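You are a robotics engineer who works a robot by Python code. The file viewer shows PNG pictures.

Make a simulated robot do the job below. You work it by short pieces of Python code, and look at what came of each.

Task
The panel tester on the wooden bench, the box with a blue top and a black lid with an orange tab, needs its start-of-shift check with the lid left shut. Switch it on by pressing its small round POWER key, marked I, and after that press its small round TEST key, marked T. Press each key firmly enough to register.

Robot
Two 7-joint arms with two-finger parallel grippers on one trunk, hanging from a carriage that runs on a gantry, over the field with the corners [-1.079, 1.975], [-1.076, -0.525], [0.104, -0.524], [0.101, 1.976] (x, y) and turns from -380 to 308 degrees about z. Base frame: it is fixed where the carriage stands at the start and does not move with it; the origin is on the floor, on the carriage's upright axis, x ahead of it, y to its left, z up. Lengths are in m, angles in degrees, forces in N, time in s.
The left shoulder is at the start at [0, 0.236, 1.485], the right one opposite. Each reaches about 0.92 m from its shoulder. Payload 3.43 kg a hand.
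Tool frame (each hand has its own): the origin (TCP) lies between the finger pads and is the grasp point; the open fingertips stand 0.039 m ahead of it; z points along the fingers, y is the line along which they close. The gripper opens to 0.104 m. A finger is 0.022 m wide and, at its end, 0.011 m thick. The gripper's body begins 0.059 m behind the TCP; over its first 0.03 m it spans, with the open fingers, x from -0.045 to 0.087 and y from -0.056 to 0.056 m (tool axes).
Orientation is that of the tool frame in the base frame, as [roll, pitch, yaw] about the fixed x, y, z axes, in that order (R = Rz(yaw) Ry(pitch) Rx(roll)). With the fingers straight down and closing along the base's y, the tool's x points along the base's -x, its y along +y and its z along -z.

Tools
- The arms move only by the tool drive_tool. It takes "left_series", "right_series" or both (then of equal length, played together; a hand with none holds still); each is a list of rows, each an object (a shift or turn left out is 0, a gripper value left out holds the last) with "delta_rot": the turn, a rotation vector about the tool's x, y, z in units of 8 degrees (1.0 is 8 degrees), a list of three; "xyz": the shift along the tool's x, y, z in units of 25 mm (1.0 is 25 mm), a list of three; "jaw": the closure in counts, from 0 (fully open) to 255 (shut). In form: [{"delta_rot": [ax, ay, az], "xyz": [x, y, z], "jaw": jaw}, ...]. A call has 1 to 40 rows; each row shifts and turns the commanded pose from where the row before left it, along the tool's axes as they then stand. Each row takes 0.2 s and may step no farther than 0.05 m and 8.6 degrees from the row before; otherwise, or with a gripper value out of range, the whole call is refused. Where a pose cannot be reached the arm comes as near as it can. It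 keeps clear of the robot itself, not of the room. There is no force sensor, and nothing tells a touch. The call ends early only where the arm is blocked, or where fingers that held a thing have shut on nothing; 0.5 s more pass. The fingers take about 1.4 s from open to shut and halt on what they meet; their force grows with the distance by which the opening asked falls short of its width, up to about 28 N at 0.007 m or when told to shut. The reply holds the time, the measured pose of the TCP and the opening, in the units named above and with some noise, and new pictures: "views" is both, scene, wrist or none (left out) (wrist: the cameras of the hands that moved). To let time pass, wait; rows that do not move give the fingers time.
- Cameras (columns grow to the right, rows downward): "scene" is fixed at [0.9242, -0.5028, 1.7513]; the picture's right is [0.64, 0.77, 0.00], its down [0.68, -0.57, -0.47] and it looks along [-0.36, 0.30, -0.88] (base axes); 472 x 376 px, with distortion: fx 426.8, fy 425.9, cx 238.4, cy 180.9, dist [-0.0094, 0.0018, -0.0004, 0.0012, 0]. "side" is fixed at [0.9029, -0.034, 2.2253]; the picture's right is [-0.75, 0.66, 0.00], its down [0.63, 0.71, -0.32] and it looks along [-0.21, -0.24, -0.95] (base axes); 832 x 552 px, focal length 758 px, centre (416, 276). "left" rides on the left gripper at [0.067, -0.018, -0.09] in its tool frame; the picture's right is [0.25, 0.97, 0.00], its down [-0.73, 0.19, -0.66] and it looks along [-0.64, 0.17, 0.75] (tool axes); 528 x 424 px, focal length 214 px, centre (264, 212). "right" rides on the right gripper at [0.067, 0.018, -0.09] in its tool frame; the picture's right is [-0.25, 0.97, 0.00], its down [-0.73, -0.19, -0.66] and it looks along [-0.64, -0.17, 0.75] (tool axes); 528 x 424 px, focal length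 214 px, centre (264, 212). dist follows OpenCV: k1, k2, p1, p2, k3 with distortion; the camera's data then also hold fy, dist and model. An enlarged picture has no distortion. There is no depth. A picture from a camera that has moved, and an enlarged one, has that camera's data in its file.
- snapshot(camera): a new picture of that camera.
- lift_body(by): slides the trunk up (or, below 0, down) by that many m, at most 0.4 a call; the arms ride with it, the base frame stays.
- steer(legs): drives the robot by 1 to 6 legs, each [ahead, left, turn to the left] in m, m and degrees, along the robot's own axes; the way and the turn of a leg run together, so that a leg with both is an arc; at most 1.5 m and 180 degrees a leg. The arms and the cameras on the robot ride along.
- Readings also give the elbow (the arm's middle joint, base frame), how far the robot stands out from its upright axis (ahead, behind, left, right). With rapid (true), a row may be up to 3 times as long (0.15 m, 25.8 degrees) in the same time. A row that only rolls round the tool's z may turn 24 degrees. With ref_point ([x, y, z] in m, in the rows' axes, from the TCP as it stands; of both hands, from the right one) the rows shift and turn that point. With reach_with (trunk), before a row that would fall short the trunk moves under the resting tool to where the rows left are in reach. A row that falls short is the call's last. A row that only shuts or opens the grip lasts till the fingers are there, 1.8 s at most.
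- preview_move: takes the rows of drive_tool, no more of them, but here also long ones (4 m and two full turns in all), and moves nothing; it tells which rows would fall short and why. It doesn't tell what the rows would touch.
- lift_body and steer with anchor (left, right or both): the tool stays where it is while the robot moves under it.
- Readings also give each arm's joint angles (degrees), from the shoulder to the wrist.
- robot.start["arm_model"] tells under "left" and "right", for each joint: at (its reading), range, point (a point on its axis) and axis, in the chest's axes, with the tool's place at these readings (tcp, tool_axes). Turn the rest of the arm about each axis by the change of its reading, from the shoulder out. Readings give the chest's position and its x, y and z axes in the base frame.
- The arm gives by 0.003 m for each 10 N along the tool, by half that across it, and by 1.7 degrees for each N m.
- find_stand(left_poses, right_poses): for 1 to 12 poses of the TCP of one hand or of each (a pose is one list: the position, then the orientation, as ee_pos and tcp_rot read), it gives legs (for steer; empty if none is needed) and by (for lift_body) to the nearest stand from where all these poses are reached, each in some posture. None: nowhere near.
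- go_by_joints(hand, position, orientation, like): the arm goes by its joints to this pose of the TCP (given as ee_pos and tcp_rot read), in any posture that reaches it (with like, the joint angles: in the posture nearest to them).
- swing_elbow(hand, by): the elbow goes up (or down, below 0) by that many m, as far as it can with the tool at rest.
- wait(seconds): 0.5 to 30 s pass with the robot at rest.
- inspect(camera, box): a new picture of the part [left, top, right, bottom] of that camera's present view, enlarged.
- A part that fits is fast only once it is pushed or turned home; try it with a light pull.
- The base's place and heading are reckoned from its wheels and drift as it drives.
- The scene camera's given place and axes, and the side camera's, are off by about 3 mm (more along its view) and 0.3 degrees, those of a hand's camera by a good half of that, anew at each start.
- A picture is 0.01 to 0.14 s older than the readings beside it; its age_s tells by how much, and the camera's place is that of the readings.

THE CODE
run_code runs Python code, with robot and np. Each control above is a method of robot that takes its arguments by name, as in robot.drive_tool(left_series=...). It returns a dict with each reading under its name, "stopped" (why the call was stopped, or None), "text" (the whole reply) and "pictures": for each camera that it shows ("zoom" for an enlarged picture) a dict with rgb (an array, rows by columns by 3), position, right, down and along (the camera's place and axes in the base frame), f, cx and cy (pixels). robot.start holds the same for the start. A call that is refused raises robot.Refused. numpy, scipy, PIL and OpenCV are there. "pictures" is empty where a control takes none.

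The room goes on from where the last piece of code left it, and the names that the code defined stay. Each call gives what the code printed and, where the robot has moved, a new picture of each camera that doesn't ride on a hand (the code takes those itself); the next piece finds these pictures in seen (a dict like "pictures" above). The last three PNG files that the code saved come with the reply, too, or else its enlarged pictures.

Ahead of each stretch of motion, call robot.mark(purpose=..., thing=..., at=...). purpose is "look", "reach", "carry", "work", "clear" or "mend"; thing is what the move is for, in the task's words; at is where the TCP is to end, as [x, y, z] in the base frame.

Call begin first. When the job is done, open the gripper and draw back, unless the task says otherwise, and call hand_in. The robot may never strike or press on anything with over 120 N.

Request:
begin()

```text
The code runs in /workdir/runs/start0.
time_s: 0.0
left_ee_pos: [0.5285, 0.0926, 1.114]
left_tcp_rot: [180.0, 0.0, 179.9]
left_gripper_width: 0.1041
left_joint angles: [-15.2, 24.9, 6.6, 80.7, 120.6, 147.0, 135.8]
left_elbow: [0.1778, 0.1847, 1.2196]
right_ee_pos: [0.3566, -0.3182, 1.2142]
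right_tcp_rot: [-180.0, 0.2, 180.0]
right_gripper_width: 0.104
right_joint angles: [13.0, -49.1, 91.1, 76.1, 105.9, 163.9, 92.9]
right_elbow: [0.0125, -0.2375, 1.2846]
trunk travel left (down, up): [-0.498, 0.142]
robot x, y, heading: [-0.0, 0.0018, -0.2]
stands out: [0.592, 0.202, 0.323, 0.384]
chest position: [-0.0, 0.0001, 1.4857]
chest axes: [[1.0, 0.0, 0.0], [0.0, 1.0, 0.0], [0.0, 0.0, 1.0]]
at 0 s; pictures: scene, side
```

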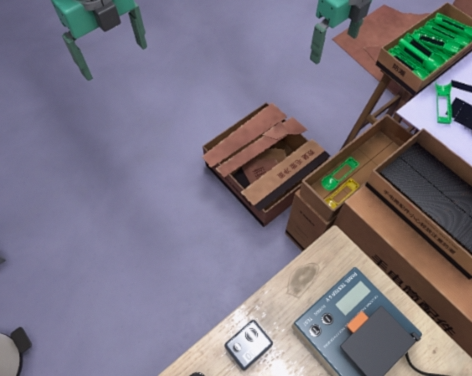

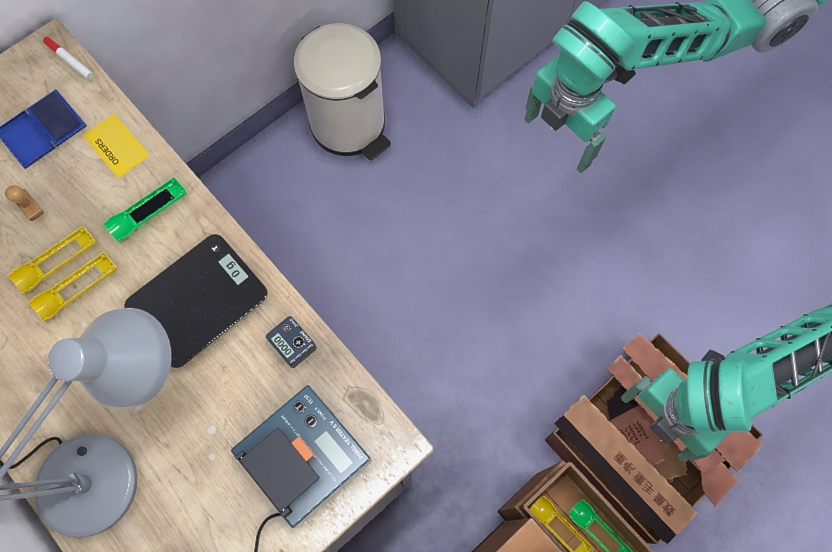

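```python
from PIL import Image
print(robot.start.keys())
print(robot.start['arm_model'])
a=robot.inspect(camera='side',box=[225,380,385,535])
b=robot.inspect(camera='scene',box=[285,260,430,376])
c=robot.inspect(camera='side',box=[280,385,340,440])
for n,r in zip('abc',(a,b,c)):
    p=r['pictures']['zoom']; print({k:v for k,v in p.items() if k!='rgb'},p['rgb'].shape)
    Image.fromarray(p['rgb']).save(n+'.png')
```

```text
dict_keys(['stopped', 'text', 'time_s', 'left_ee_pos', 'left_tcp_rot', 'left_gripper_width', 'left_joint angles', 'left_elbow', 'right_ee_pos', 'right_tcp_rot', 'right_gripper_width', 'right_joint angles', 'right_elbow', 'trunk travel left (down, up)', 'robot x, y, heading', 'stands out', 'chest position', 'chest axes', 'pictures', 'arm_model'])
{'left': {'at': [-15.2, 24.94, 6.58, 80.75, 120.6, 147.04, 135.79], 'range': [[-107.0, 107.0], [-66.0, 124.0], [-26.0, 95.0], [2.0, 147.0], [-164.0, 164.0], [-164.0, 164.0], [-172.0, 172.0]], 'point': [[0.0, 0.2359, 0.1028], [0.0, 0.2359, 0.0], [0.0658, 0.218, -0.1466], [0.1783, 0.1875, -0.2648], [0.2996, 0.1545, -0.2539], [0.5283, 0.0924, -0.1568], [0.5283, 0.0924, -0.2268]], 'axis': [[0.0, 0.0, 1.0], [-0.2621, -0.965, 0.0], [-0.2621, -0.965, 0.0], [-0.2621, -0.965, 0.0], [-0.8931, 0.2426, -0.379], [-0.6037, 0.6207, 0.5002], [0.0, -0.0001, 1.0]], 'slides': [False, False, False, False, False, False, False], 'tcp': [0.5283, 0.0924, -0.3713], 'tool_axes': [[-1.0, 0.0001, 0.0], [0.0001, 1.0, 0.0001], [0.0, 0.0001, -1.0]]}, 'right': {'at': [13.04, -49.08, 91.09, 76.12, 105.9, 163.87, 92.87], 'range': [[-107.0, 107.0], [-66.0, 124.0], [-26.0, 95.0], [2.0, 147.0], [-164.0, 164.0], [-164.0, 164.0], [-172.0, 172.0]], 'point': [[0.0, -0.2359, 0.1028], [0.0, -0.2359, 0.0], [-0.119, -0.2083, -0.1059], [0.0135, -0.239, -0.2009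], [0.1343, -0.267, -0.1772], [0.3543, -0.318, -0.0565], [0.3545, -0.3179, -0.1265]], 'axis': [[0.0, 0.0, -1.0], [-0.2256, -0.9742, 0.0], [-0.2256, -0.9742, 0.0], [-0.2256, -0.9742, 0.0], [0.8591, -0.1989, 0.4715], [0.8658, 0.0431, -0.4986], [0.0018, 0.0009, -1.0]], 'slides': [False, False, False, False, False, False, False], 'tcp': [0.3547, -0.3178, -0.271], 'tool_axes': [[-1.0, 0.0008, -0.0018], [0.0008, 1.0, 0.0009], [0.0018, 0.0009, -1.0]]}}
{'position': array([ 0.9029, -0.034 ,  2.2253]), 'right': array([-0.749 ,  0.6626,  0.    ]), 'down': array([ 0.6274,  0.7092, -0.3215]), 'along': array([-0.213 , -0.2408, -0.9469]), 'f': 2700.5, 'cx': 811.3, 'cy': -370.4, 'age_s': 0.026} (552, 832, 3)
{'position': array([ 0.9242, -0.5028,  1.7513]), 'right': array([0.6422, 0.7666, 0.    ]), 'down': array([ 0.6763, -0.5666, -0.4707]), 'along': array([-0.3608,  0.3023, -0.8823]), 'f': 1374.7, 'cx': -148.2, 'cy': -255.6, 'age_s': 0.022} (376, 472, 3)
{'position': array([ 0.9029, -0.034 ,  2.2253]), 'right': array([-0.749 ,  0.6626,  0.    ]), 'down': array([ 0.6274,  0.7092, -0.3215]), 'along': array([-0.213 , -0.2408, -0.9469]), 'f': 7610.6, 'cx': 1479.9, 'cy': -1094.0, 'age_s': 0.026} (552, 832, 3)
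at 0 s; pictures: a.png, b.png, c.png
```

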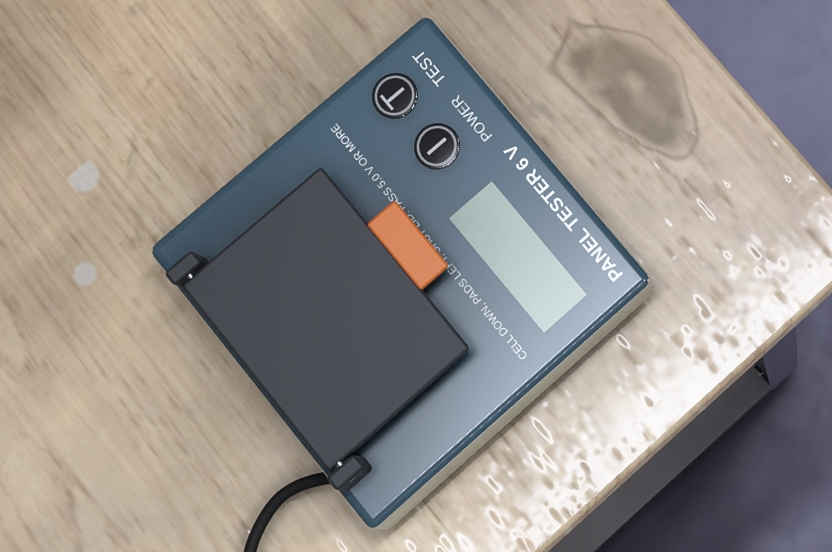

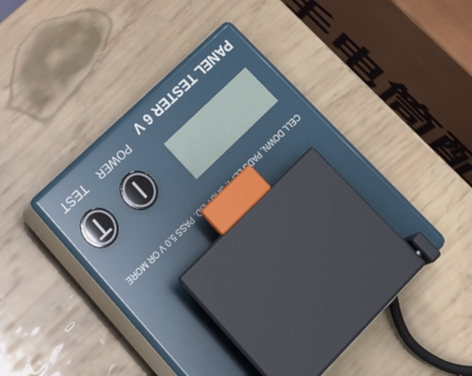

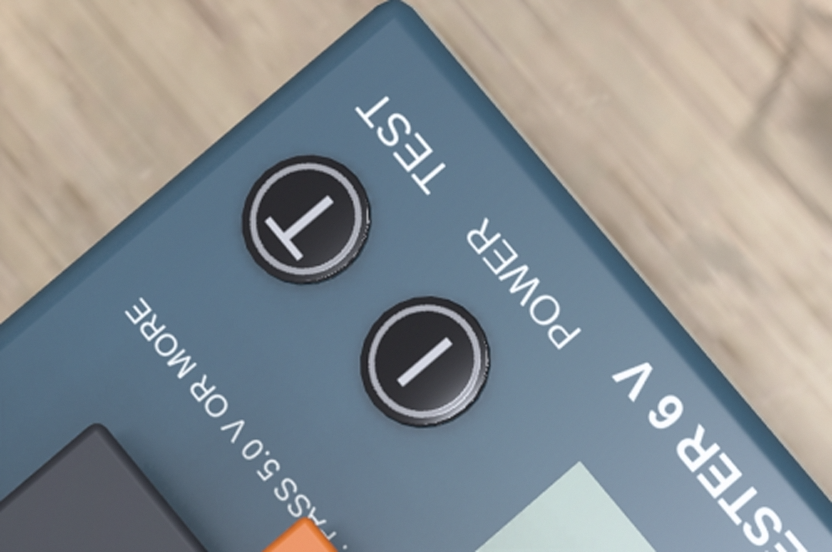

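```python
d=robot.inspect(camera='scene',box=[300,305,345,342])
Image.fromarray(d['pictures']['zoom']['rgb']).save('d.png')
A,B,C,D=[r['pictures']['zoom'] for r in (a,b,c,d)]
def ray(p,u,v):
    x=p['along']+p['right']*(u-p['cx'])/p['f']+p['down']*(v-p['cy'])/p['f']
    return np.array(p['position']),x/np.linalg.norm(x)
def tri(*obs):
    M=np.zeros((3,3));y=np.zeros(3);rs=[ray(*o) for o in obs]
    for o,x in rs:
        Q=np.eye(3)-np.outer(x,x);M+=Q;y+=Q@o
    P=np.linalg.solve(M,y)
    return P.round(4),[round(float(np.linalg.norm(np.cross(P-o,x))),4) for o,x in rs]
def proj(p,P):
    q=np.array(P)-p['position'];z=q@p['along']
    return np.array([p['cx']+p['f']*(q@p['right'])/z,p['cy']+p['f']*(q@p['down'])/z])
def onz(p,u,v,z):
    o,x=ray(p,u,v);return o+x*(z-o[2])/x[2]
for n,ua,ub in [('I',(436,146),(139,189)),('T',(394,95),(98,227)),('disp1',(491,181),(164,144)),('disp2',(586,294),(246,68)),('disp3',(545,332),(278,102)),('disp4',(450,218),(196,179)),('lid1',(321,169),(180,280)),('lid2',(468,350),(314,148)),('tab1',(396,202),(203,204)),('tab2',(447,266),(250,167))]:
    print(n,tri((A,*ua),(B,*ub)))
S=robot.start['pictures']
print('bench corner',tri((S['side'],433,448),(S['scene'],335,226)))
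```

```text
I (array([ 0.9175, -0.2848,  0.9434]), [0.0005, 0.0005])
T (array([ 0.9173, -0.3169,  0.942 ]), [0.0005, 0.0005])
disp1 (array([ 0.9088, -0.2553,  0.9418]), [0.0009, 0.0009])
disp2 (array([ 0.9088, -0.186 ,  0.942 ]), [0.0011, 0.0011])
disp3 (array([ 0.9343, -0.1858,  0.9398]), [0.0014, 0.0014])
disp4 (array([ 0.9341, -0.255 ,  0.9404]), [0.001, 0.001])
lid1 (array([ 0.9643, -0.3076,  0.9649]), [0.0012, 0.0012])
lid2 (array([ 0.9645, -0.1997,  0.9657]), [0.0011, 0.0011])
tab1 (array([ 0.9463, -0.2715,  0.9723]), [0.0001, 0.0001])
tab2 (array([ 0.9483, -0.2349,  0.9655]), [0.0012, 0.0012])
bench corner (array([ 0.7899, -0.119 ,  0.8909]), [0.0014, 0.0014])
at 0 s; pictures: d.png
```

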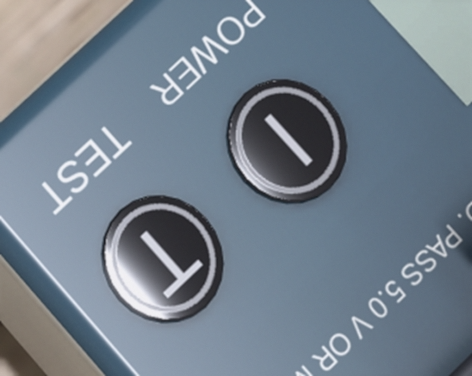

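```python
print('I',tri((C,424,361),(D,288,140)));print('T',tri((C,305,219),(D,163,259)))
for z in (0.89,1.1,1.2,1.3,1.4):
    print(z,'lamp head',onz(S['side'],122,357,z).round(3),onz(S['side'],170,357,z).round(3),'base',onz(S['side'],85,485,z).round(3))
for yaw in (180,-135,-90,135,90):
    ps=[[0.9175,-0.285,z,180,0,yaw] for z in (0.975,1.08)]+[[0.9175,-0.317,z,180,0,yaw] for z in (0.975,1.08)]
    print(yaw,'R',robot.find_stand(right_poses=ps)['text'])
    print(yaw,'L',robot.find_stand(left_poses=ps)['text'])
e=robot.inspect(camera='side',box=[505,40,645,185]);Image.fromarray(e['pictures']['zoom']['rgb']).save('e.png')
f=robot.inspect(camera='scene',box=[40,0,160,95]);Image.fromarray(f['pictures']['zoom']['rgb']).save('f.png')
g=robot.snapshot(camera='right');Image.fromarray(g['pictures']['right']['rgb']).save('g.png')
```

```text
I (array([ 0.9176, -0.2848,  0.9425]), [0.0009, 0.0009])
T (array([ 0.9177, -0.3166,  0.942 ]), [0.0009, 0.0009])
0.89 lamp head [ 1.099 -0.608  0.89 ] [ 1.035 -0.551  0.89 ] base [ 1.273 -0.465  0.89 ]
1.1 lamp head [ 1.069 -0.518  1.1  ] [ 1.014 -0.47   1.1  ] base [ 1.215 -0.398  1.1  ]
1.2 lamp head [ 1.054 -0.475  1.2  ] [ 1.004 -0.431  1.2  ] base [ 1.187 -0.365  1.2  ]
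1.3 lamp head [ 1.039 -0.432  1.3  ] [ 0.994 -0.392  1.3  ] base [ 1.159 -0.333  1.3  ]
1.4 lamp head [ 1.024 -0.389  1.4  ] [ 0.984 -0.354  1.4  ] base [ 1.132 -0.301  1.4  ]
180 R legs: [[0.1004, -0.3003, 0.0], [0.0, 0.0, 90.0]]
by: -0.2
180 L legs: [[0.1004, -0.3003, 0.0], [0.0, 0.0, -90.0]]
by: -0.2
-135 R legs: [[0.1004, -0.3003, 0.0], [0.0, 0.0, 90.0]]
by: -0.2
-135 L legs: [[0.1004, -0.3003, 0.0], [0.0, 0.0, -90.0]]
by: -0.2
-90 R legs: [[0.1004, -0.3003, 0.0], [0.0, 0.0, 90.0]]
by: -0.2
-90 L legs: [[0.1004, -0.3003, 0.0], [0.0, 0.0, -90.0]]
by: -0.2
135 R legs: [[0.1004, -0.3003, 0.0], [0.0, 0.0, 90.0]]
by: -0.2
135 L legs: [[0.1004, -0.3003, 0.0], [0.0, 0.0, -90.0]]
by: -0.2
90 R legs: [[0.1004, -0.3003, 0.0], [0.0, 0.0, 90.0]]
by: -0.2
90 L legs: [[0.1004, -0.3003, 0.0], [0.0, 0.0, -90.0]]
by: -0.2
at 0 s; pictures: scene, side, e.png, f.png, g.png
```

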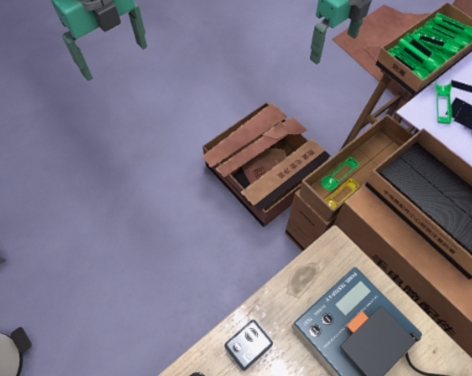

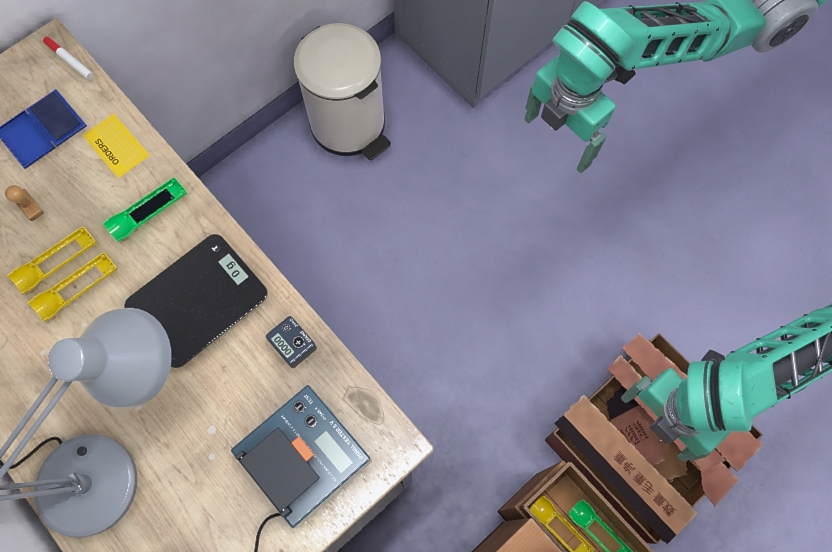

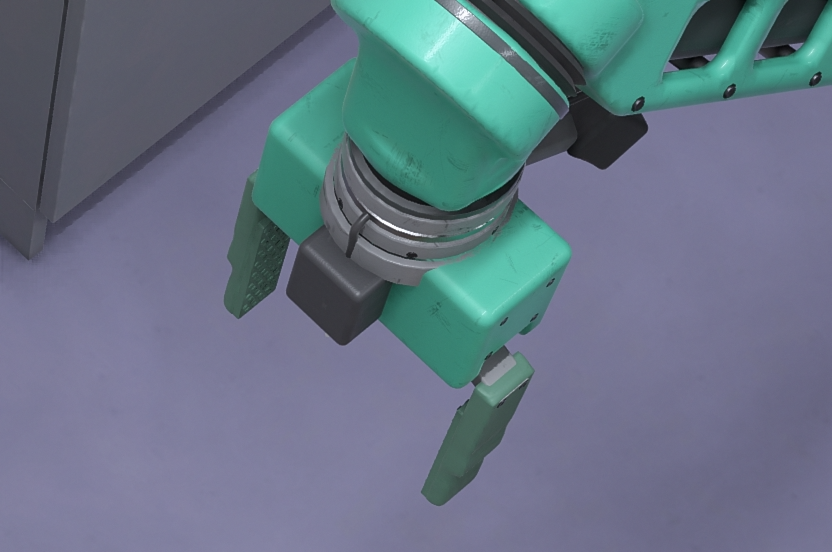

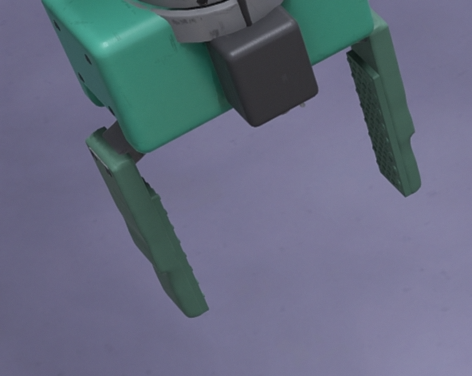

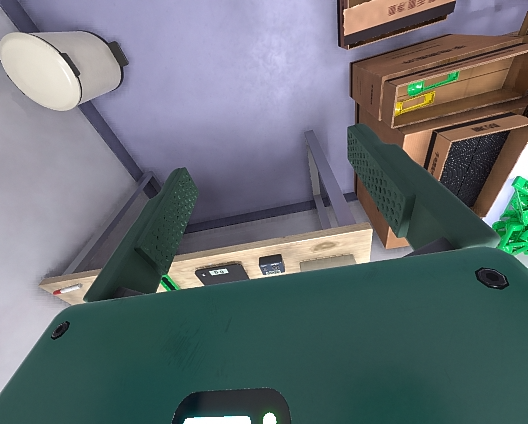

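```python
from scipy.spatial.transform import Rotation as Rot
from scipy.optimize import least_squares
AM=robot.start['arm_model']['right']
def fk(q,AM=AM):
    R=np.eye(3);t=np.zeros(3);pts=[]
    for i in range(7):
        p=np.array(AM['point'][i]);ax=np.array(AM['axis'][i]);ax=ax/np.linalg.norm(ax)
        pts.append(R@p+t)
        Ri=Rot.from_rotvec(ax*np.radians(q[i]-AM['at'][i])).as_matrix()
        t=t+R@(p-Ri@p);R=R@Ri
    return R@np.array(AM['tcp'])+t,R@np.array(AM['tool_axes']).T,np.array(pts)
lo,hi=np.array(AM['range']).T
def ik(P,Rt,q0):
    def res(q):
        p,R,_=fk(q);return np.r_[(p-P)*100,Rot.from_matrix(R@Rt.T).as_rotvec()*20,(q-q0)*1e-3]
    s=least_squares(res,q0,bounds=(lo,hi));return s.x,np.linalg.norm(s.fun[:3])/100
Rd=Rot.from_euler('xyz',[180,0,180],degrees=True).as_matrix()
for th,y0,dz in [(40,-0.12,-0.2),(45,-0.13,-0.15),(55,-0.16,-0.1),(55,-0.16,-0.15),(60,-0.18,-0.1),(60,-0.18,0),(70,-0.2,0),(70,-0.2,-0.1),(90,-0.3,0),(90,-0.3,-0.2)]:
    Rz=Rot.from_euler('z',th,degrees=True).as_matrix();ch=np.array([0.098,y0,1.4857+dz])
    for P in ([0.9176,-0.285,1.04],[0.9176,-0.317,0.97]):
        Pc=Rz.T@(np.array(P)-ch)
        q,e_=ik(Pc,Rz.T@Rd,np.array(AM['at']))
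        print(th,y0,dz,q.round(0),round(e_,4),'wrist dist',np.linalg.norm(fk(q)[2][5]-fk(q)[2][1]).round(3))
h=robot.inspect(camera='right',box=[130,140,230,260]);Image.fromarray(h['pictures']['zoom']['rgb']).save('h.png')
i_=robot.inspect(camera='right',box=[325,110,425,210]);Image.fromarray(i_['pictures']['zoom']['rgb']).save('i.png')
j=robot.snapshot(camera='left');Image.fromarray(j['pictures']['left']['rgb']).save('j.png')
print('table corner',onz(S['scene'],397,112,0.75),onz(S['scene'],397,112,0.9), onz(S['scene'],383,48,0.85))
```

```text
40 -0.12 -0.2 [ 39.  53.  23.  29. 130. 134. 132.] 0.0 wrist dist 0.669
40 -0.12 -0.2 [ 41.  51.  20.  28. 138. 122. 136.] 0.0 wrist dist 0.676
45 -0.13 -0.15 [ 44.  44.  28.  32. 133. 130. 134.] 0.0 wrist dist 0.658
45 -0.13 -0.15 [ 47.  44.  22.  29. 141. 117. 139.] 0.0 wrist dist 0.67
55 -0.16 -0.1 [ 54.  33.  33.  35. 135. 126. 136.] 0.0 wrist dist 0.64
55 -0.16 -0.1 [ 57.  34.  27.  32. 143. 113. 141.] 0.0 wrist dist 0.658
55 -0.16 -0.15 [ 54.  34.  36.  36. 129. 136. 130.] 0.0 wrist dist 0.632
55 -0.16 -0.15 [ 57.  33.  32.  34. 138. 123. 136.] 0.0 wrist dist 0.645
60 -0.18 -0.1 [ 59.  29.  37.  37. 134. 128. 135.] 0.0 wrist dist 0.629
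60 -0.18 -0.1 [ 62.  29.  31.  34. 142. 115. 140.] 0.0 wrist dist 0.648
60 -0.18 0 [ 59.  31.  27.  33. 145. 110. 146.] 0.0 wrist dist 0.657
60 -0.18 0 [ 62.  39.  14.  27. 151.  95. 150.] 0.0 wrist dist 0.685
70 -0.2 0 [ 70.  24.  32.  36. 143. 112. 143.] 0.0 wrist dist 0.641
70 -0.2 0 [ 73.  30.  21.  30. 150.  98. 146.] 0.0 wrist dist 0.671
70 -0.2 -0.1 [ 70.  23.  41.  40. 132. 131. 132.] 0.0 wrist dist 0.612
70 -0.2 -0.1 [ 73.  23.  35.  37. 140. 118. 137.] 0.0 wrist dist 0.632
90 -0.3 0 [ 89.  19.  36.  39. 142. 114. 144.] 0.0 wrist dist 0.628
90 -0.3 0 [ 92.  24.  27.  33. 149. 101. 147.] 0.0 wrist dist 0.657
90 -0.3 -0.2 [ 89.  23.  51.  42. 114. 155. 115.] 0.0 wrist dist 0.585
90 -0.3 -0.2 [ 92.  19.  47.  43. 126. 139. 125.] 0.0 wrist dist 0.593
table corner [0.63692288 0.33995117 0.75      ] [0.6799585  0.21370262 0.9       ] [0.49076377 0.40183967 0.85      ]
at 0 s; pictures: h.png, i.png, j.png
```

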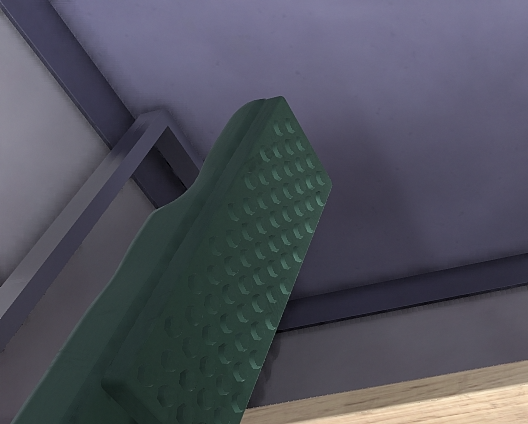

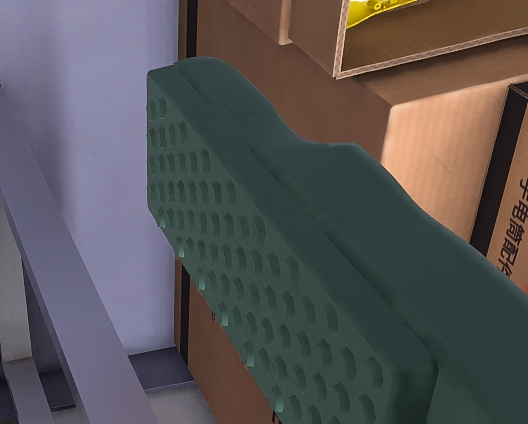

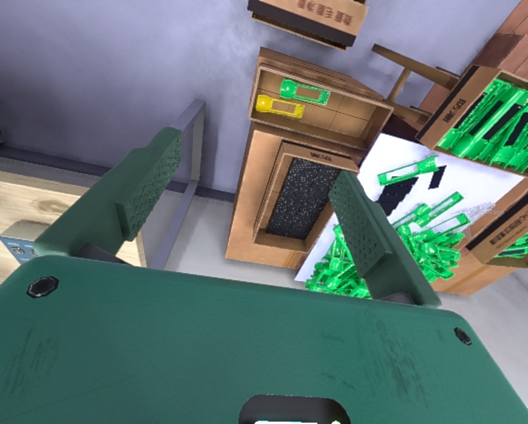

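```python
J=j['pictures']['left'];H=h['pictures']['zoom'];I_=i_['pictures']['zoom']
print('white table corner',tri((J,381,133),(S['scene'],397,112)))
print('green box corner',tri((J,473,64),(S['scene'],383,48)))
def pose(r,h='right'):
    return np.array(r[h+'_ee_pos']),Rot.from_euler('xyz',r[h+'_tcp_rot'],degrees=True).as_matrix()
P0,R0=pose(robot.start)
def tooly(p,u,v,y,P0,R0):
    o,x=ray(p,u,v);o=R0.T@(o-P0);x=R0.T@x
    return (o+x*(y-o[1])/x[1]).round(4)
print(tooly(H,283,96,-0.052,P0,R0),tooly(H,332,185,-0.052,P0,R0),tooly(I_,148,71,0.052,P0,R0),tooly(I_,148,206,0.052,P0,R0))
k=robot.inspect(camera='left',box=[0,205,70,270]);Image.fromarray(k['pictures']['zoom']['rgb']).save('k.png')
l=robot.inspect(camera='right',box=[290,230,370,285]);Image.fromarray(l['pictures']['zoom']['rgb']).save('l.png')
```

```text
white table corner (array([0.5972, 0.4494, 0.614 ]), [0.0041, 0.0041])
green box corner (array([0.4219, 0.5054, 0.7121]), [0.0267, 0.0267])
[ 0.0129 -0.052   0.0378] [-0.0082 -0.052   0.0374] [0.0153 0.052  0.0323] [-0.0052  0.052   0.0327]
at 0 s; pictures: k.png, l.png
```

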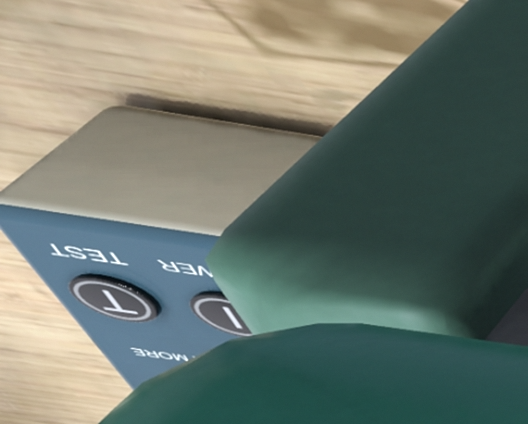

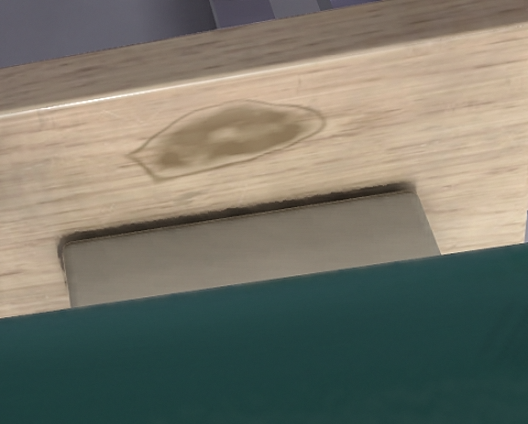

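```python
K=k['pictures']['zoom']
print('T 3 views',tri((C,305,219),(D,163,259),(K,113,299)))
th=np.radians(55);dd=np.array([0.097,-0.16])
c_,s_=np.cos(th/2),np.sin(th/2)
al=np.array([[c_,s_],[-s_,c_]])@dd/(s_/(th/2));print(al)
robot.mark(purpose='reach',thing='POWER key of the panel tester',at=[0.562,-0.05,1.114])
r=robot.steer(legs=[[float(al[0]),float(al[1]),55]]);print(r['text'])
if not r['stopped']:
    r=robot.lift_body(by=-0.1);print(r['text'])
```

```text
T 3 views (array([ 0.9172, -0.3168,  0.9302]), [0.0024, 0.0032, 0.0017])
[ 0.01264002 -0.19407749]
time_s: 2.9
left_ee_pos: [0.3237, 0.3262, 1.1135]
left_tcp_rot: [-180.0, 0.0, -125.1]
left_gripper_width: 0.1041
left_joint angles: [-15.2, 24.9, 6.6, 80.8, 120.6, 147.0, 135.8]
left_elbow: [0.0456, 0.0934, 1.2187]
right_ee_pos: [0.5601, -0.0513, 1.2132]
right_tcp_rot: [180.0, 0.2, -125.2]
right_gripper_width: 0.104
right_joint angles: [13.0, -49.1, 91.1, 76.1, 105.9, 163.9, 92.9]
right_elbow: [0.3006, -0.2826, 1.2857]
trunk travel left (down, up): [-0.498, 0.142]
robot x, y, heading: [0.1003, -0.1599, 55.0]
stands out: [0.592, 0.203, 0.323, 0.384]
chest position: [0.0957, -0.1579, 1.4846]
chest axes: [[0.5756, 0.8177, 0.0], [-0.8177, 0.5756, 0.0], [0.0001, 0.0, 1.0]]
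time_s: 4.7
left_ee_pos: [0.325, 0.3274, 1.0155]
left_tcp_rot: [-180.0, 0.0, -125.1]
left_gripper_width: 0.1041
left_joint angles: [-15.2, 25.3, 6.1, 80.9, 120.6, 147.1, 135.8]
left_elbow: [0.0467, 0.0942, 1.1221]
right_ee_pos: [0.56, -0.0525, 1.1134]
right_tcp_rot: [179.9, 0.2, -125.2]
right_gripper_width: 0.104
right_joint angles: [13.0, -49.3, 91.3, 76.1, 105.8, 164.0, 92.8]
right_elbow: [0.2982, -0.2814, 1.1863]
trunk travel left (down, up): [-0.398, 0.242]
robot x, y, heading: [0.1004, -0.1601, 55.0]
stands out: [0.592, 0.203, 0.323, 0.384]
chest position: [0.0958, -0.1583, 1.3846]
chest axes: [[0.5754, 0.8179, 0.0], [-0.8179, 0.5754, 0.0], [0.0, 0.0, 1.0]]
at 5 s; pictures: scene, side
```

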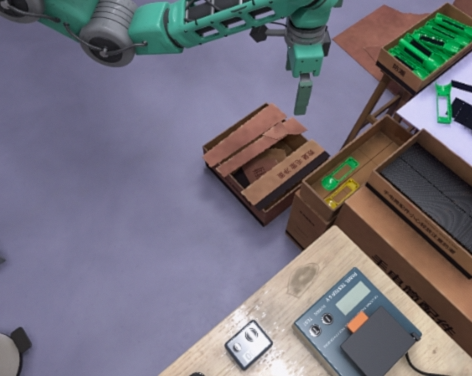

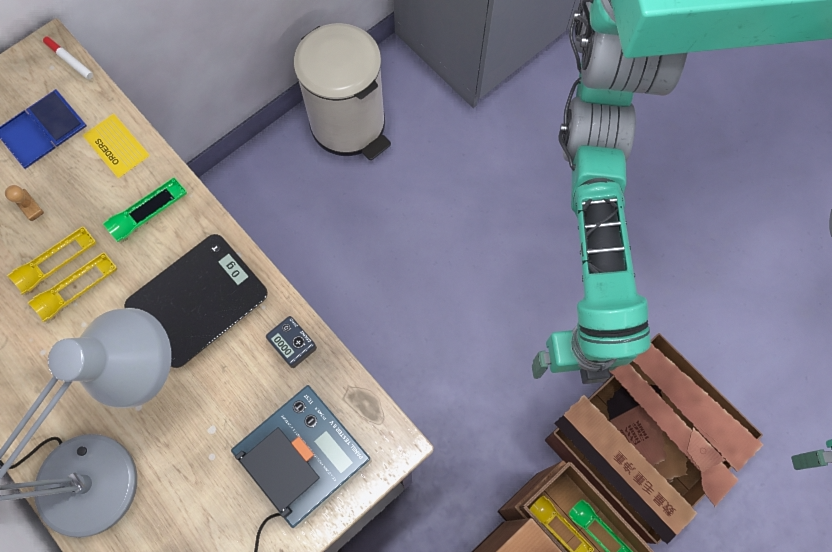

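```python
def rows_to(P,R,P1,R1,n,jaw=None,ease=True):
    rv=Rot.from_matrix(R.T@R1).as_rotvec();rows=[];pp,Rp=np.array(P),R
    for k_ in range(1,n+1):
        s=k_/n
        if ease: s=0.5-0.5*np.cos(np.pi*s)
        pn=P+(np.array(P1)-P)*s;Rn=R@Rot.from_rotvec(rv*s).as_matrix()
        row={'xyz':(Rp.T@(pn-pp)/0.025).tolist(),'delta_rot':(np.degrees(Rot.from_matrix(Rp.T@Rn).as_rotvec())/8).tolist()}
        if jaw is not None: row['jaw']=jaw
        rows.append(row);pp,Rp=pn,Rn
    return rows
P,R=pose(r)
tgt=np.array([0.9175,-0.285,1.035])
rows=rows_to(P,R,tgt,Rd,16,jaw=255)
pv=robot.preview_move(right_series=rows);print(pv['text'])
```

```text
every row is in reach
at 5 s; pictures: scene, side
```

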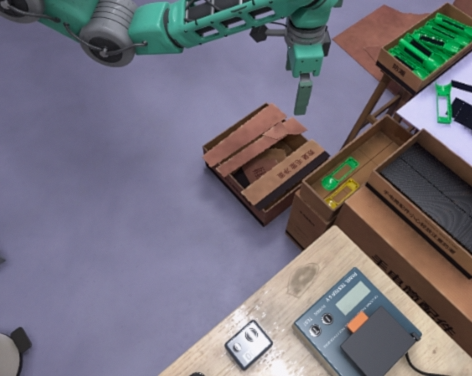

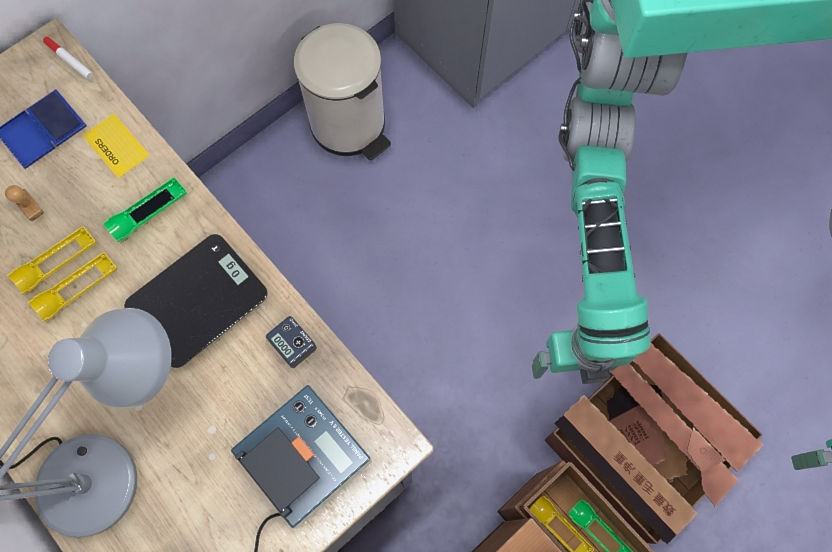

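```python
w0=robot.snapshot(camera='right')
robot.mark(purpose='reach',thing='POWER key of the panel tester',at=tgt.tolist())
r=robot.drive_tool(right_series=rows,views='wrist');print(r['text'])
W=r['pictures']['right'];Image.fromarray(W['rgb']).save('w.png')
print(proj(W,[0.9175,-0.285,0.938]),proj(W,[0.9175,-0.317,0.938]))
z1=robot.inspect(camera='right',box=[200,80,330,185]);Z1=z1['pictures']['zoom'];Image.fromarray(Z1['rgb']).save('z1.png')
```

```text
time_s: 8.4
left_ee_pos: [0.3246, 0.327, 1.015]
left_tcp_rot: [-180.0, 0.0, -125.1]
left_gripper_width: 0.1041
left_joint angles: [-15.2, 25.2, 6.1, 81.0, 120.7, 147.0, 135.9]
left_elbow: [0.0451, 0.0958, 1.1183]
right_ee_pos: [0.9176, -0.2849, 1.0367]
right_tcp_rot: [-179.8, -0.1, 179.8]
right_gripper_width: 0.0001
right_joint angles: [53.9, 33.4, 33.3, 33.4, 135.9, 125.0, 137.3]
right_elbow: [0.5435, -0.2895, 1.2221]
right joints allow a turn about the tool's z of: [40.0, -310.0]
trunk travel left (down, up): [-0.398, 0.242]
robot x, y, heading: [0.1004, -0.1601, 55.0]
stands out: [0.592, 0.099, 0.323, 0.798]
chest position: [0.0959, -0.1582, 1.385]
chest axes: [[0.5754, 0.8179, 0.0], [-0.8179, 0.5754, 0.0], [0.0, 0.0, 1.0]]
[264.32894067 130.12563663] [229.92279477 139.28552132]
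at 8 s; pictures: scene, side, w.png, z1.png
```

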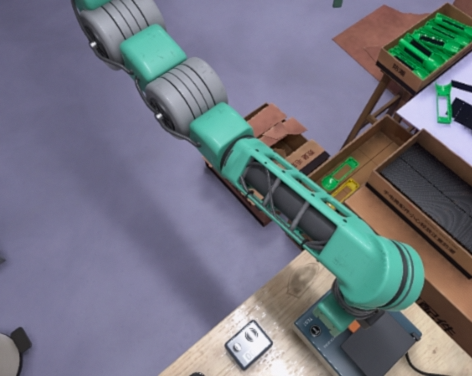

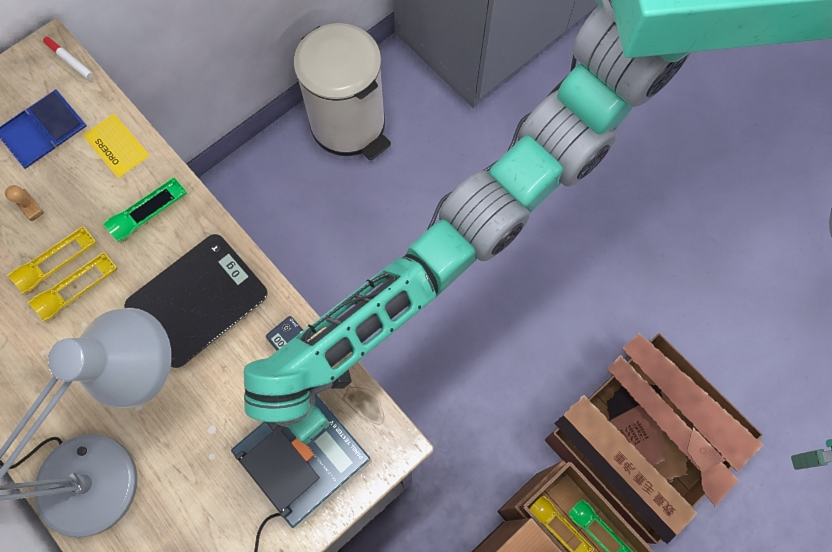

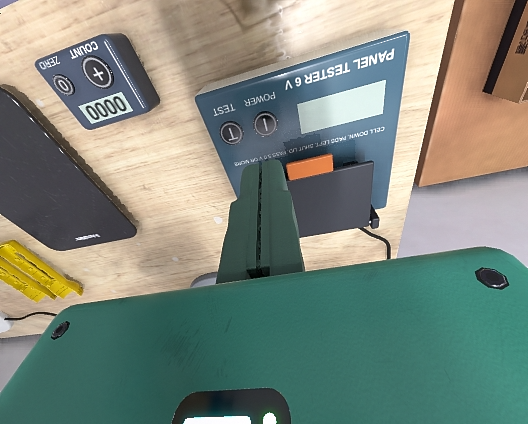

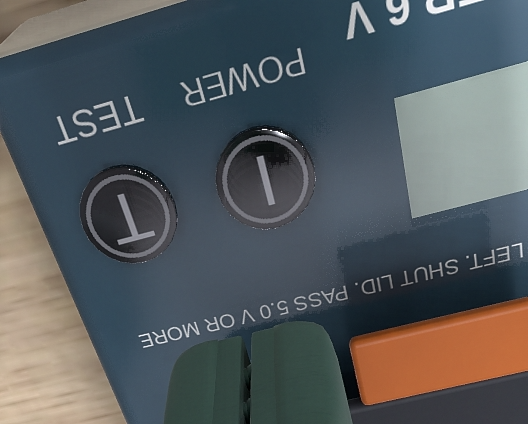

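```python
print('I',tri((C,424,361),(D,288,140),(Z1,266,181)));print('T',tri((C,305,219),(D,163,259),(Z1,128,216)))
print('T+left',tri((C,305,219),(D,163,259),(Z1,128,216),(K,113,299)), tri((Z1,128,216),(K,113,299)))
z2=robot.inspect(camera='right',box=[270,55,400,160]);Z2=z2['pictures']['zoom'];Image.fromarray(Z2['rgb']).save('z2.png')
for z in (0.925,0.93,0.935,0.94,0.945):
    a1,a2=onz(Z1,266,181,z),onz(Z1,128,216,z)
    print(z,a1.round(4),a2.round(4),np.linalg.norm(a1-a2).round(4),'| side',onz(C,424,361,z).round(4),np.linalg.norm(onz(C,424,361,z)-onz(C,305,219,z)).round(4),'scene',onz(D,288,140,z).round(4))
P,R=pose(r)
print('tip',tooly(Z1,246,333,0,P,R))
Image.fromarray(w0['pictures']['right']['rgb']).save('w0.png')
```

```text
I (array([ 0.9166, -0.2841,  0.9351]), [0.0022, 0.0023, 0.0023])
T (array([ 0.9168, -0.3161,  0.9332]), [0.0024, 0.0024, 0.0023])
T+left (array([ 0.9168, -0.3166,  0.9299]), [0.0026, 0.0033, 0.0012, 0.0013]) (array([ 0.9154, -0.3163,  0.9296]), [0.0004, 0.0004])
0.925 [ 0.9177 -0.284   0.925 ] [ 0.9172 -0.3172  0.925 ] 0.0332 | side [ 0.9169 -0.2882  0.925 ] 0.0321 scene [ 0.9184 -0.28    0.925 ]
0.93 [ 0.9161 -0.2836  0.93  ] [ 0.9156 -0.3159  0.93  ] 0.0324 | side [ 0.9169 -0.2872  0.93  ] 0.032 scene [ 0.9185 -0.2813  0.93  ]
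0.935 [ 0.9144 -0.2831  0.935 ] [ 0.9139 -0.3147  0.935 ] 0.0316 | side [ 0.9168 -0.2863  0.935 ] 0.0319 scene [ 0.9185 -0.2827  0.935 ]
0.94 [ 0.9128 -0.2827  0.94  ] [ 0.9123 -0.3134  0.94  ] 0.0307 | side [ 0.9167 -0.2853  0.94  ] 0.0318 scene [ 0.9185 -0.284   0.94  ]
0.945 [ 0.9111 -0.2823  0.945 ] [ 0.9107 -0.3122  0.945 ] 0.0299 | side [ 0.9167 -0.2843  0.945 ] 0.0316 scene [ 0.9186 -0.2854  0.945 ]
tip [0.0081 0.     0.0252]
at 8 s; pictures: z2.png, w0.png
```

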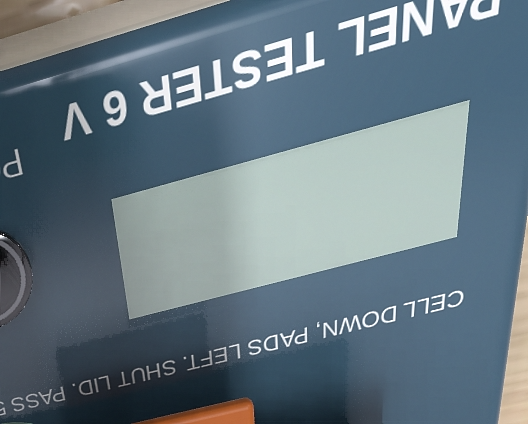

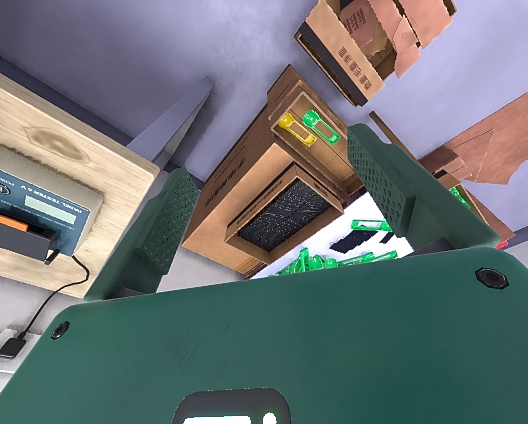

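```python
for z in (0.925,0.93,0.935):
    print(z,np.linalg.norm(onz(Z2,111,199,z)-onz(Z2,470,99,z)).round(4),np.linalg.norm(onz(A,491,181,z)-onz(A,586,294,z)).round(4),np.linalg.norm(onz(B,164,144,z)-onz(B,246,68,z)).round(4))
P,R=pose(r)
p1=np.array([0.9172,-0.2845,0.977]);p2=np.array([0.9172,-0.2845,0.963])
rows=rows_to(P,R,p1,R,5)+rows_to(p1,R,p2,R,4,ease=False)
robot.mark(purpose='work',thing='POWER key of the panel tester',at=p2.tolist())
r2=robot.drive_tool(right_series=rows,views='wrist');print(r2['text'])
Image.fromarray(r2['pictures']['right']['rgb']).save('w.png')
z3=robot.inspect(camera='right',box=[170,70,450,260]);Image.fromarray(z3['pictures']['zoom']['rgb']).save('z3.png')
```

```text
0.925 0.0723 0.0701 0.0707
0.93 0.0705 0.0698 0.0703
0.935 0.0687 0.0696 0.0699
time_s: 10.4
left_ee_pos: [0.3249, 0.3268, 1.015]
left_tcp_rot: [-180.0, 0.0, -125.1]
left_gripper_width: 0.1041
left_joint angles: [-15.2, 25.2, 6.1, 81.0, 120.6, 147.0, 135.8]
left_elbow: [0.0451, 0.0958, 1.1183]
right_ee_pos: [0.917, -0.2831, 0.962]
right_tcp_rot: [-179.8, -0.1, 179.8]
right_gripper_width: 0.0001
right_joint angles: [53.8, 35.3, 23.6, 33.1, 143.0, 112.5, 144.5]
right_elbow: [0.5392, -0.2898, 1.2006]
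right joints allow a turn about the tool's z of: [30.0, -320.0]
trunk travel left (down, up): [-0.398, 0.242]
robot x, y, heading: [0.1004, -0.1601, 55.0]
stands out: [0.592, 0.099, 0.323, 0.797]
chest position: [0.0958, -0.1583, 1.385]
chest axes: [[0.5754, 0.8179, 0.0], [-0.8179, 0.5754, 0.0001], [0.0001, 0.0, 1.0]]
at 10 s; pictures: scene, side, w.png, z3.png
```

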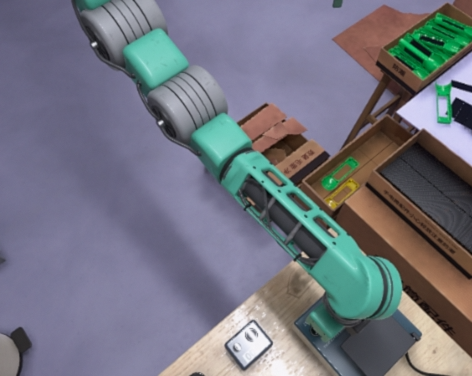

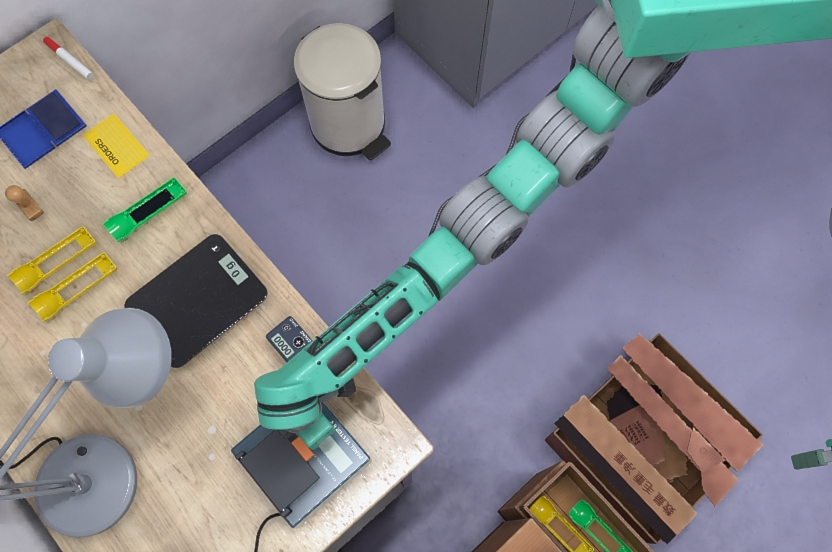

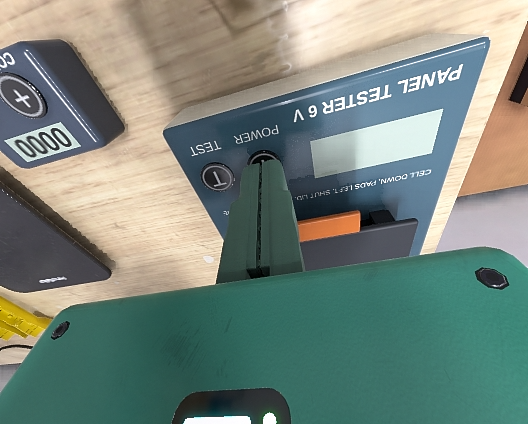

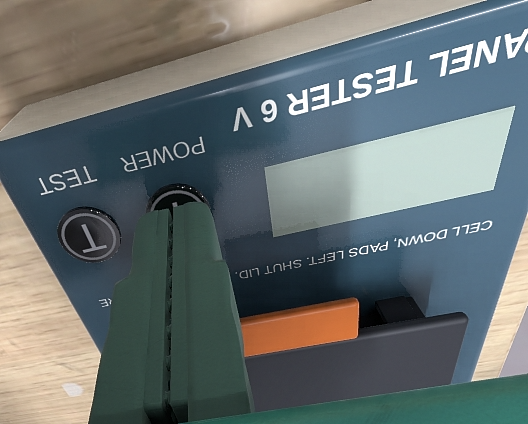

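```python
Z3=z3['pictures']['zoom']
z4=robot.inspect(camera='right',box=[195,125,295,205]);Z4=z4['pictures']['zoom'];Image.fromarray(Z4['rgb']).save('z4.png')
print('T',tri((Z1,128,216),(Z3,90,238)))
for u,v in [((111,199),(264,167)),((470,99),(515,106)),((457,237),(494,190)),((129,319),(273,237))]:
    print(tri((Z2,*u),(Z3,*v)))
for x in (z1,z2,z3,z4): print(x['pictures']['zoom']['position'],x.get('right_ee_pos'))
s1=robot.inspect(camera='side',box=[270,390,370,480]);Image.fromarray(s1['pictures']['zoom']['rgb']).save('s1.png')
lf=robot.snapshot(camera='left');Image.fromarray(lf['pictures']['left']['rgb']).save('lf.png')
```

```text
T (array([ 0.9149, -0.3148,  0.9329]), [0.0005, 0.0005])
(array([ 0.9064, -0.2532,  0.93  ]), [0.0003, 0.0003])
(array([ 0.906 , -0.1835,  0.9315]), [0.0002, 0.0002])
(array([ 0.9318, -0.1835,  0.9318]), [0.0004, 0.0004])
(array([ 0.9322, -0.2532,  0.9308]), [0.0003, 0.0003])
[ 0.8514 -0.2669  1.1262] None
[ 0.8514 -0.2669  1.1262] None
[ 0.8502 -0.2653  1.0526] None
[ 0.8502 -0.2653  1.0526] None
at 10 s; pictures: z4.png, s1.png, lf.png
```

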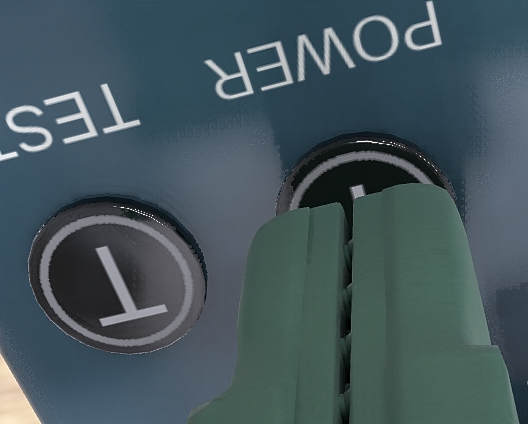

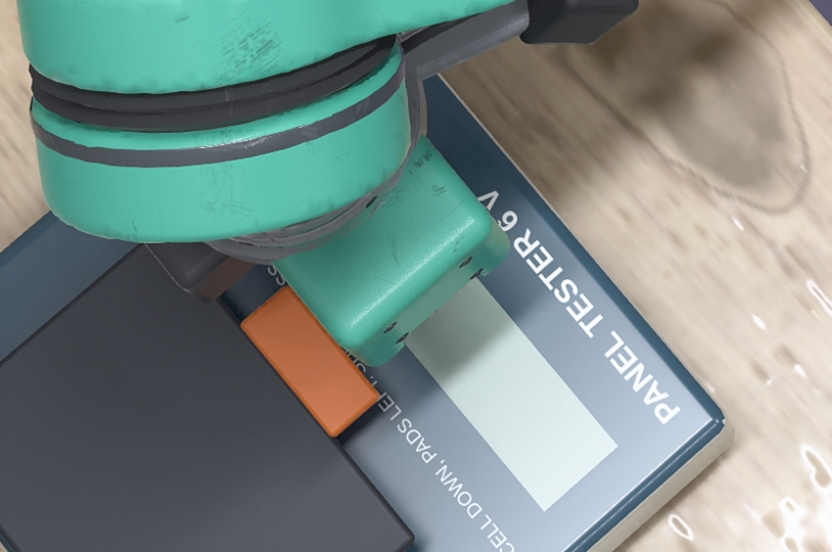

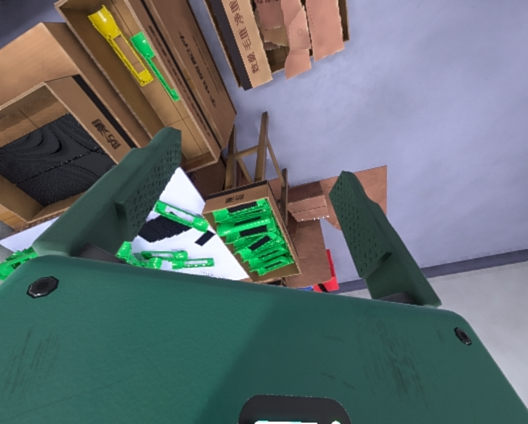

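```python
def toolx(p,u,v,xx):
    Rc=np.array([p['right'],p['down'],p['along']]).T
    g_=g['pictures']['right'];Rct=R0.T@np.array([g_['right'],g_['down'],g_['along']]).T
    o=np.array([0.067,0.018,-0.09]);x=Rct@Rc.T@ray(p,u,v)[1]
    return (o+x*(xx-o[0])/x[0]).round(4)
for xx in (0.011,0.0138):
    print(xx,'open R',toolx(I_,148,71,xx),toolx(I_,360,147,xx),'open L',toolx(H,283,96,xx),toolx(H,155,211,xx))
    print(xx,'shut R',toolx(Z4,355,195,xx),toolx(Z4,497,348,xx),'shut L',toolx(Z4,341,203,xx),toolx(Z4,190,414,xx))
print(robot.start['left_ee_pos'], fk(np.array(r2['right_joint angles']))[0]@np.array(r2['chest axes'])+r2['chest position'])
```

```text
0.011 open R [0.011  0.0543 0.0382] [0.011  0.0674 0.0054] open L [ 0.011  -0.0513  0.0385] [ 0.011  -0.0646  0.0072]
0.011 shut R [0.011  0.0023 0.0202] [ 0.011   0.0148 -0.0125] shut L [0.011  0.0008 0.0192] [ 0.011  -0.0124 -0.0126]
0.0138 open R [0.0138 0.0525 0.0318] [0.0138 0.0649 0.0006] open L [ 0.0138 -0.0478  0.0321] [ 0.0138 -0.0605  0.0023]
0.0138 shut R [0.0138 0.0031 0.0147] [ 0.0138  0.015  -0.0164] shut L [0.0138 0.0016 0.0137] [ 0.0138 -0.0109 -0.0165]
[0.5285, 0.0926, 1.114] [ 0.91703439 -0.28288139  0.96263902]
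at 10 s; pictures: none, as the robot has not moved
```

```python
P,R=pose(r2)
cmd=np.array([0.9162,-0.2843,0.947])
rows=rows_to(P,R,cmd,R,4,ease=False)
robot.mark(purpose='work',thing='POWER key of the panel tester',at=cmd.tolist())
r3=robot.drive_tool(right_series=rows,views='wrist');print(r3['right_ee_pos'],r3['right_tcp_rot'],r3['stopped'],r3['time_s'])
z5=robot.inspect(camera='right',box=[170,70,470,270]);Image.fromarray(z5['pictures']['zoom']['rgb']).save('z5.png')
z6=robot.inspect(camera='right',box=[195,125,295,205]);Image.fromarray(z6['pictures']['zoom']['rgb']).save('z6.png')
```

```text
[0.918, -0.2849, 0.9499] [-179.8, 0.0, 179.8] None 11.5
at 12 s; pictures: scene, side, z5.png, z6.png
```

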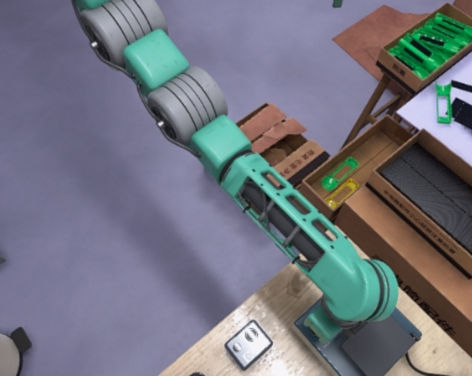

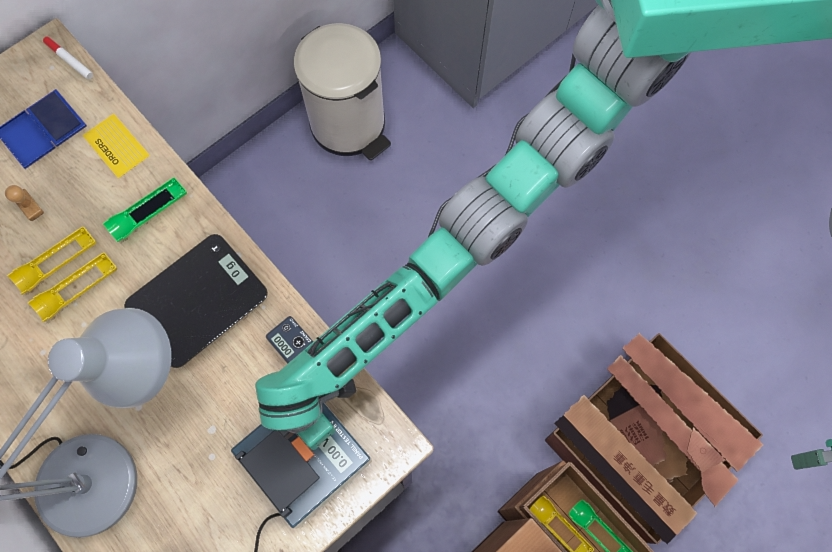

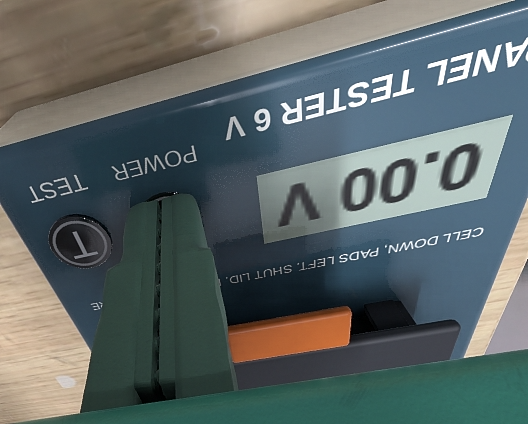

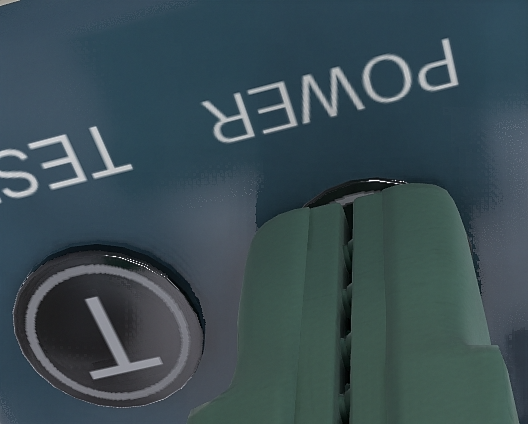

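```python
offs=[(0,0,0.008),(0,-0.001,0.018),(0,-0.009,0.025),(0,-0.023,0.025),(-0.0005,-0.031,0.019),(-0.0005,-0.032,0.012),(-0.0005,-0.032,0.007),(-0.0005,-0.032,0.003),(-0.0005,-0.032,-0.0005)]
pts=np.vstack([[0,0,0],offs])
rows=[{'xyz':(R.T@dv/0.025).tolist()} for dv in np.diff(pts,axis=0)]
cmd2=cmd+pts[-1]
robot.mark(purpose='work',thing='TEST key of the panel tester',at=cmd2.tolist())
r4=robot.drive_tool(right_series=rows,views='wrist');print(r4['right_ee_pos'],r4['right_tcp_rot'],r4['stopped'],r4['time_s'])
z5=robot.inspect(camera='right',box=[190,60,528,280]);Image.fromarray(z5['pictures']['zoom']['rgb']).save('z5.png')
z6=robot.inspect(camera='right',box=[225,110,355,210]);Image.fromarray(z6['pictures']['zoom']['rgb']).save('z6.png')
s1=robot.inspect(camera='side',box=[225,380,385,535]);Image.fromarray(s1['pictures']['zoom']['rgb']).save('s1.png')
```

```text
[0.9178, -0.3164, 0.9513] [-179.8, 0.0, 179.9] None 13.6
at 14 s; pictures: scene, side, z5.png, z6.png, s1.png
```

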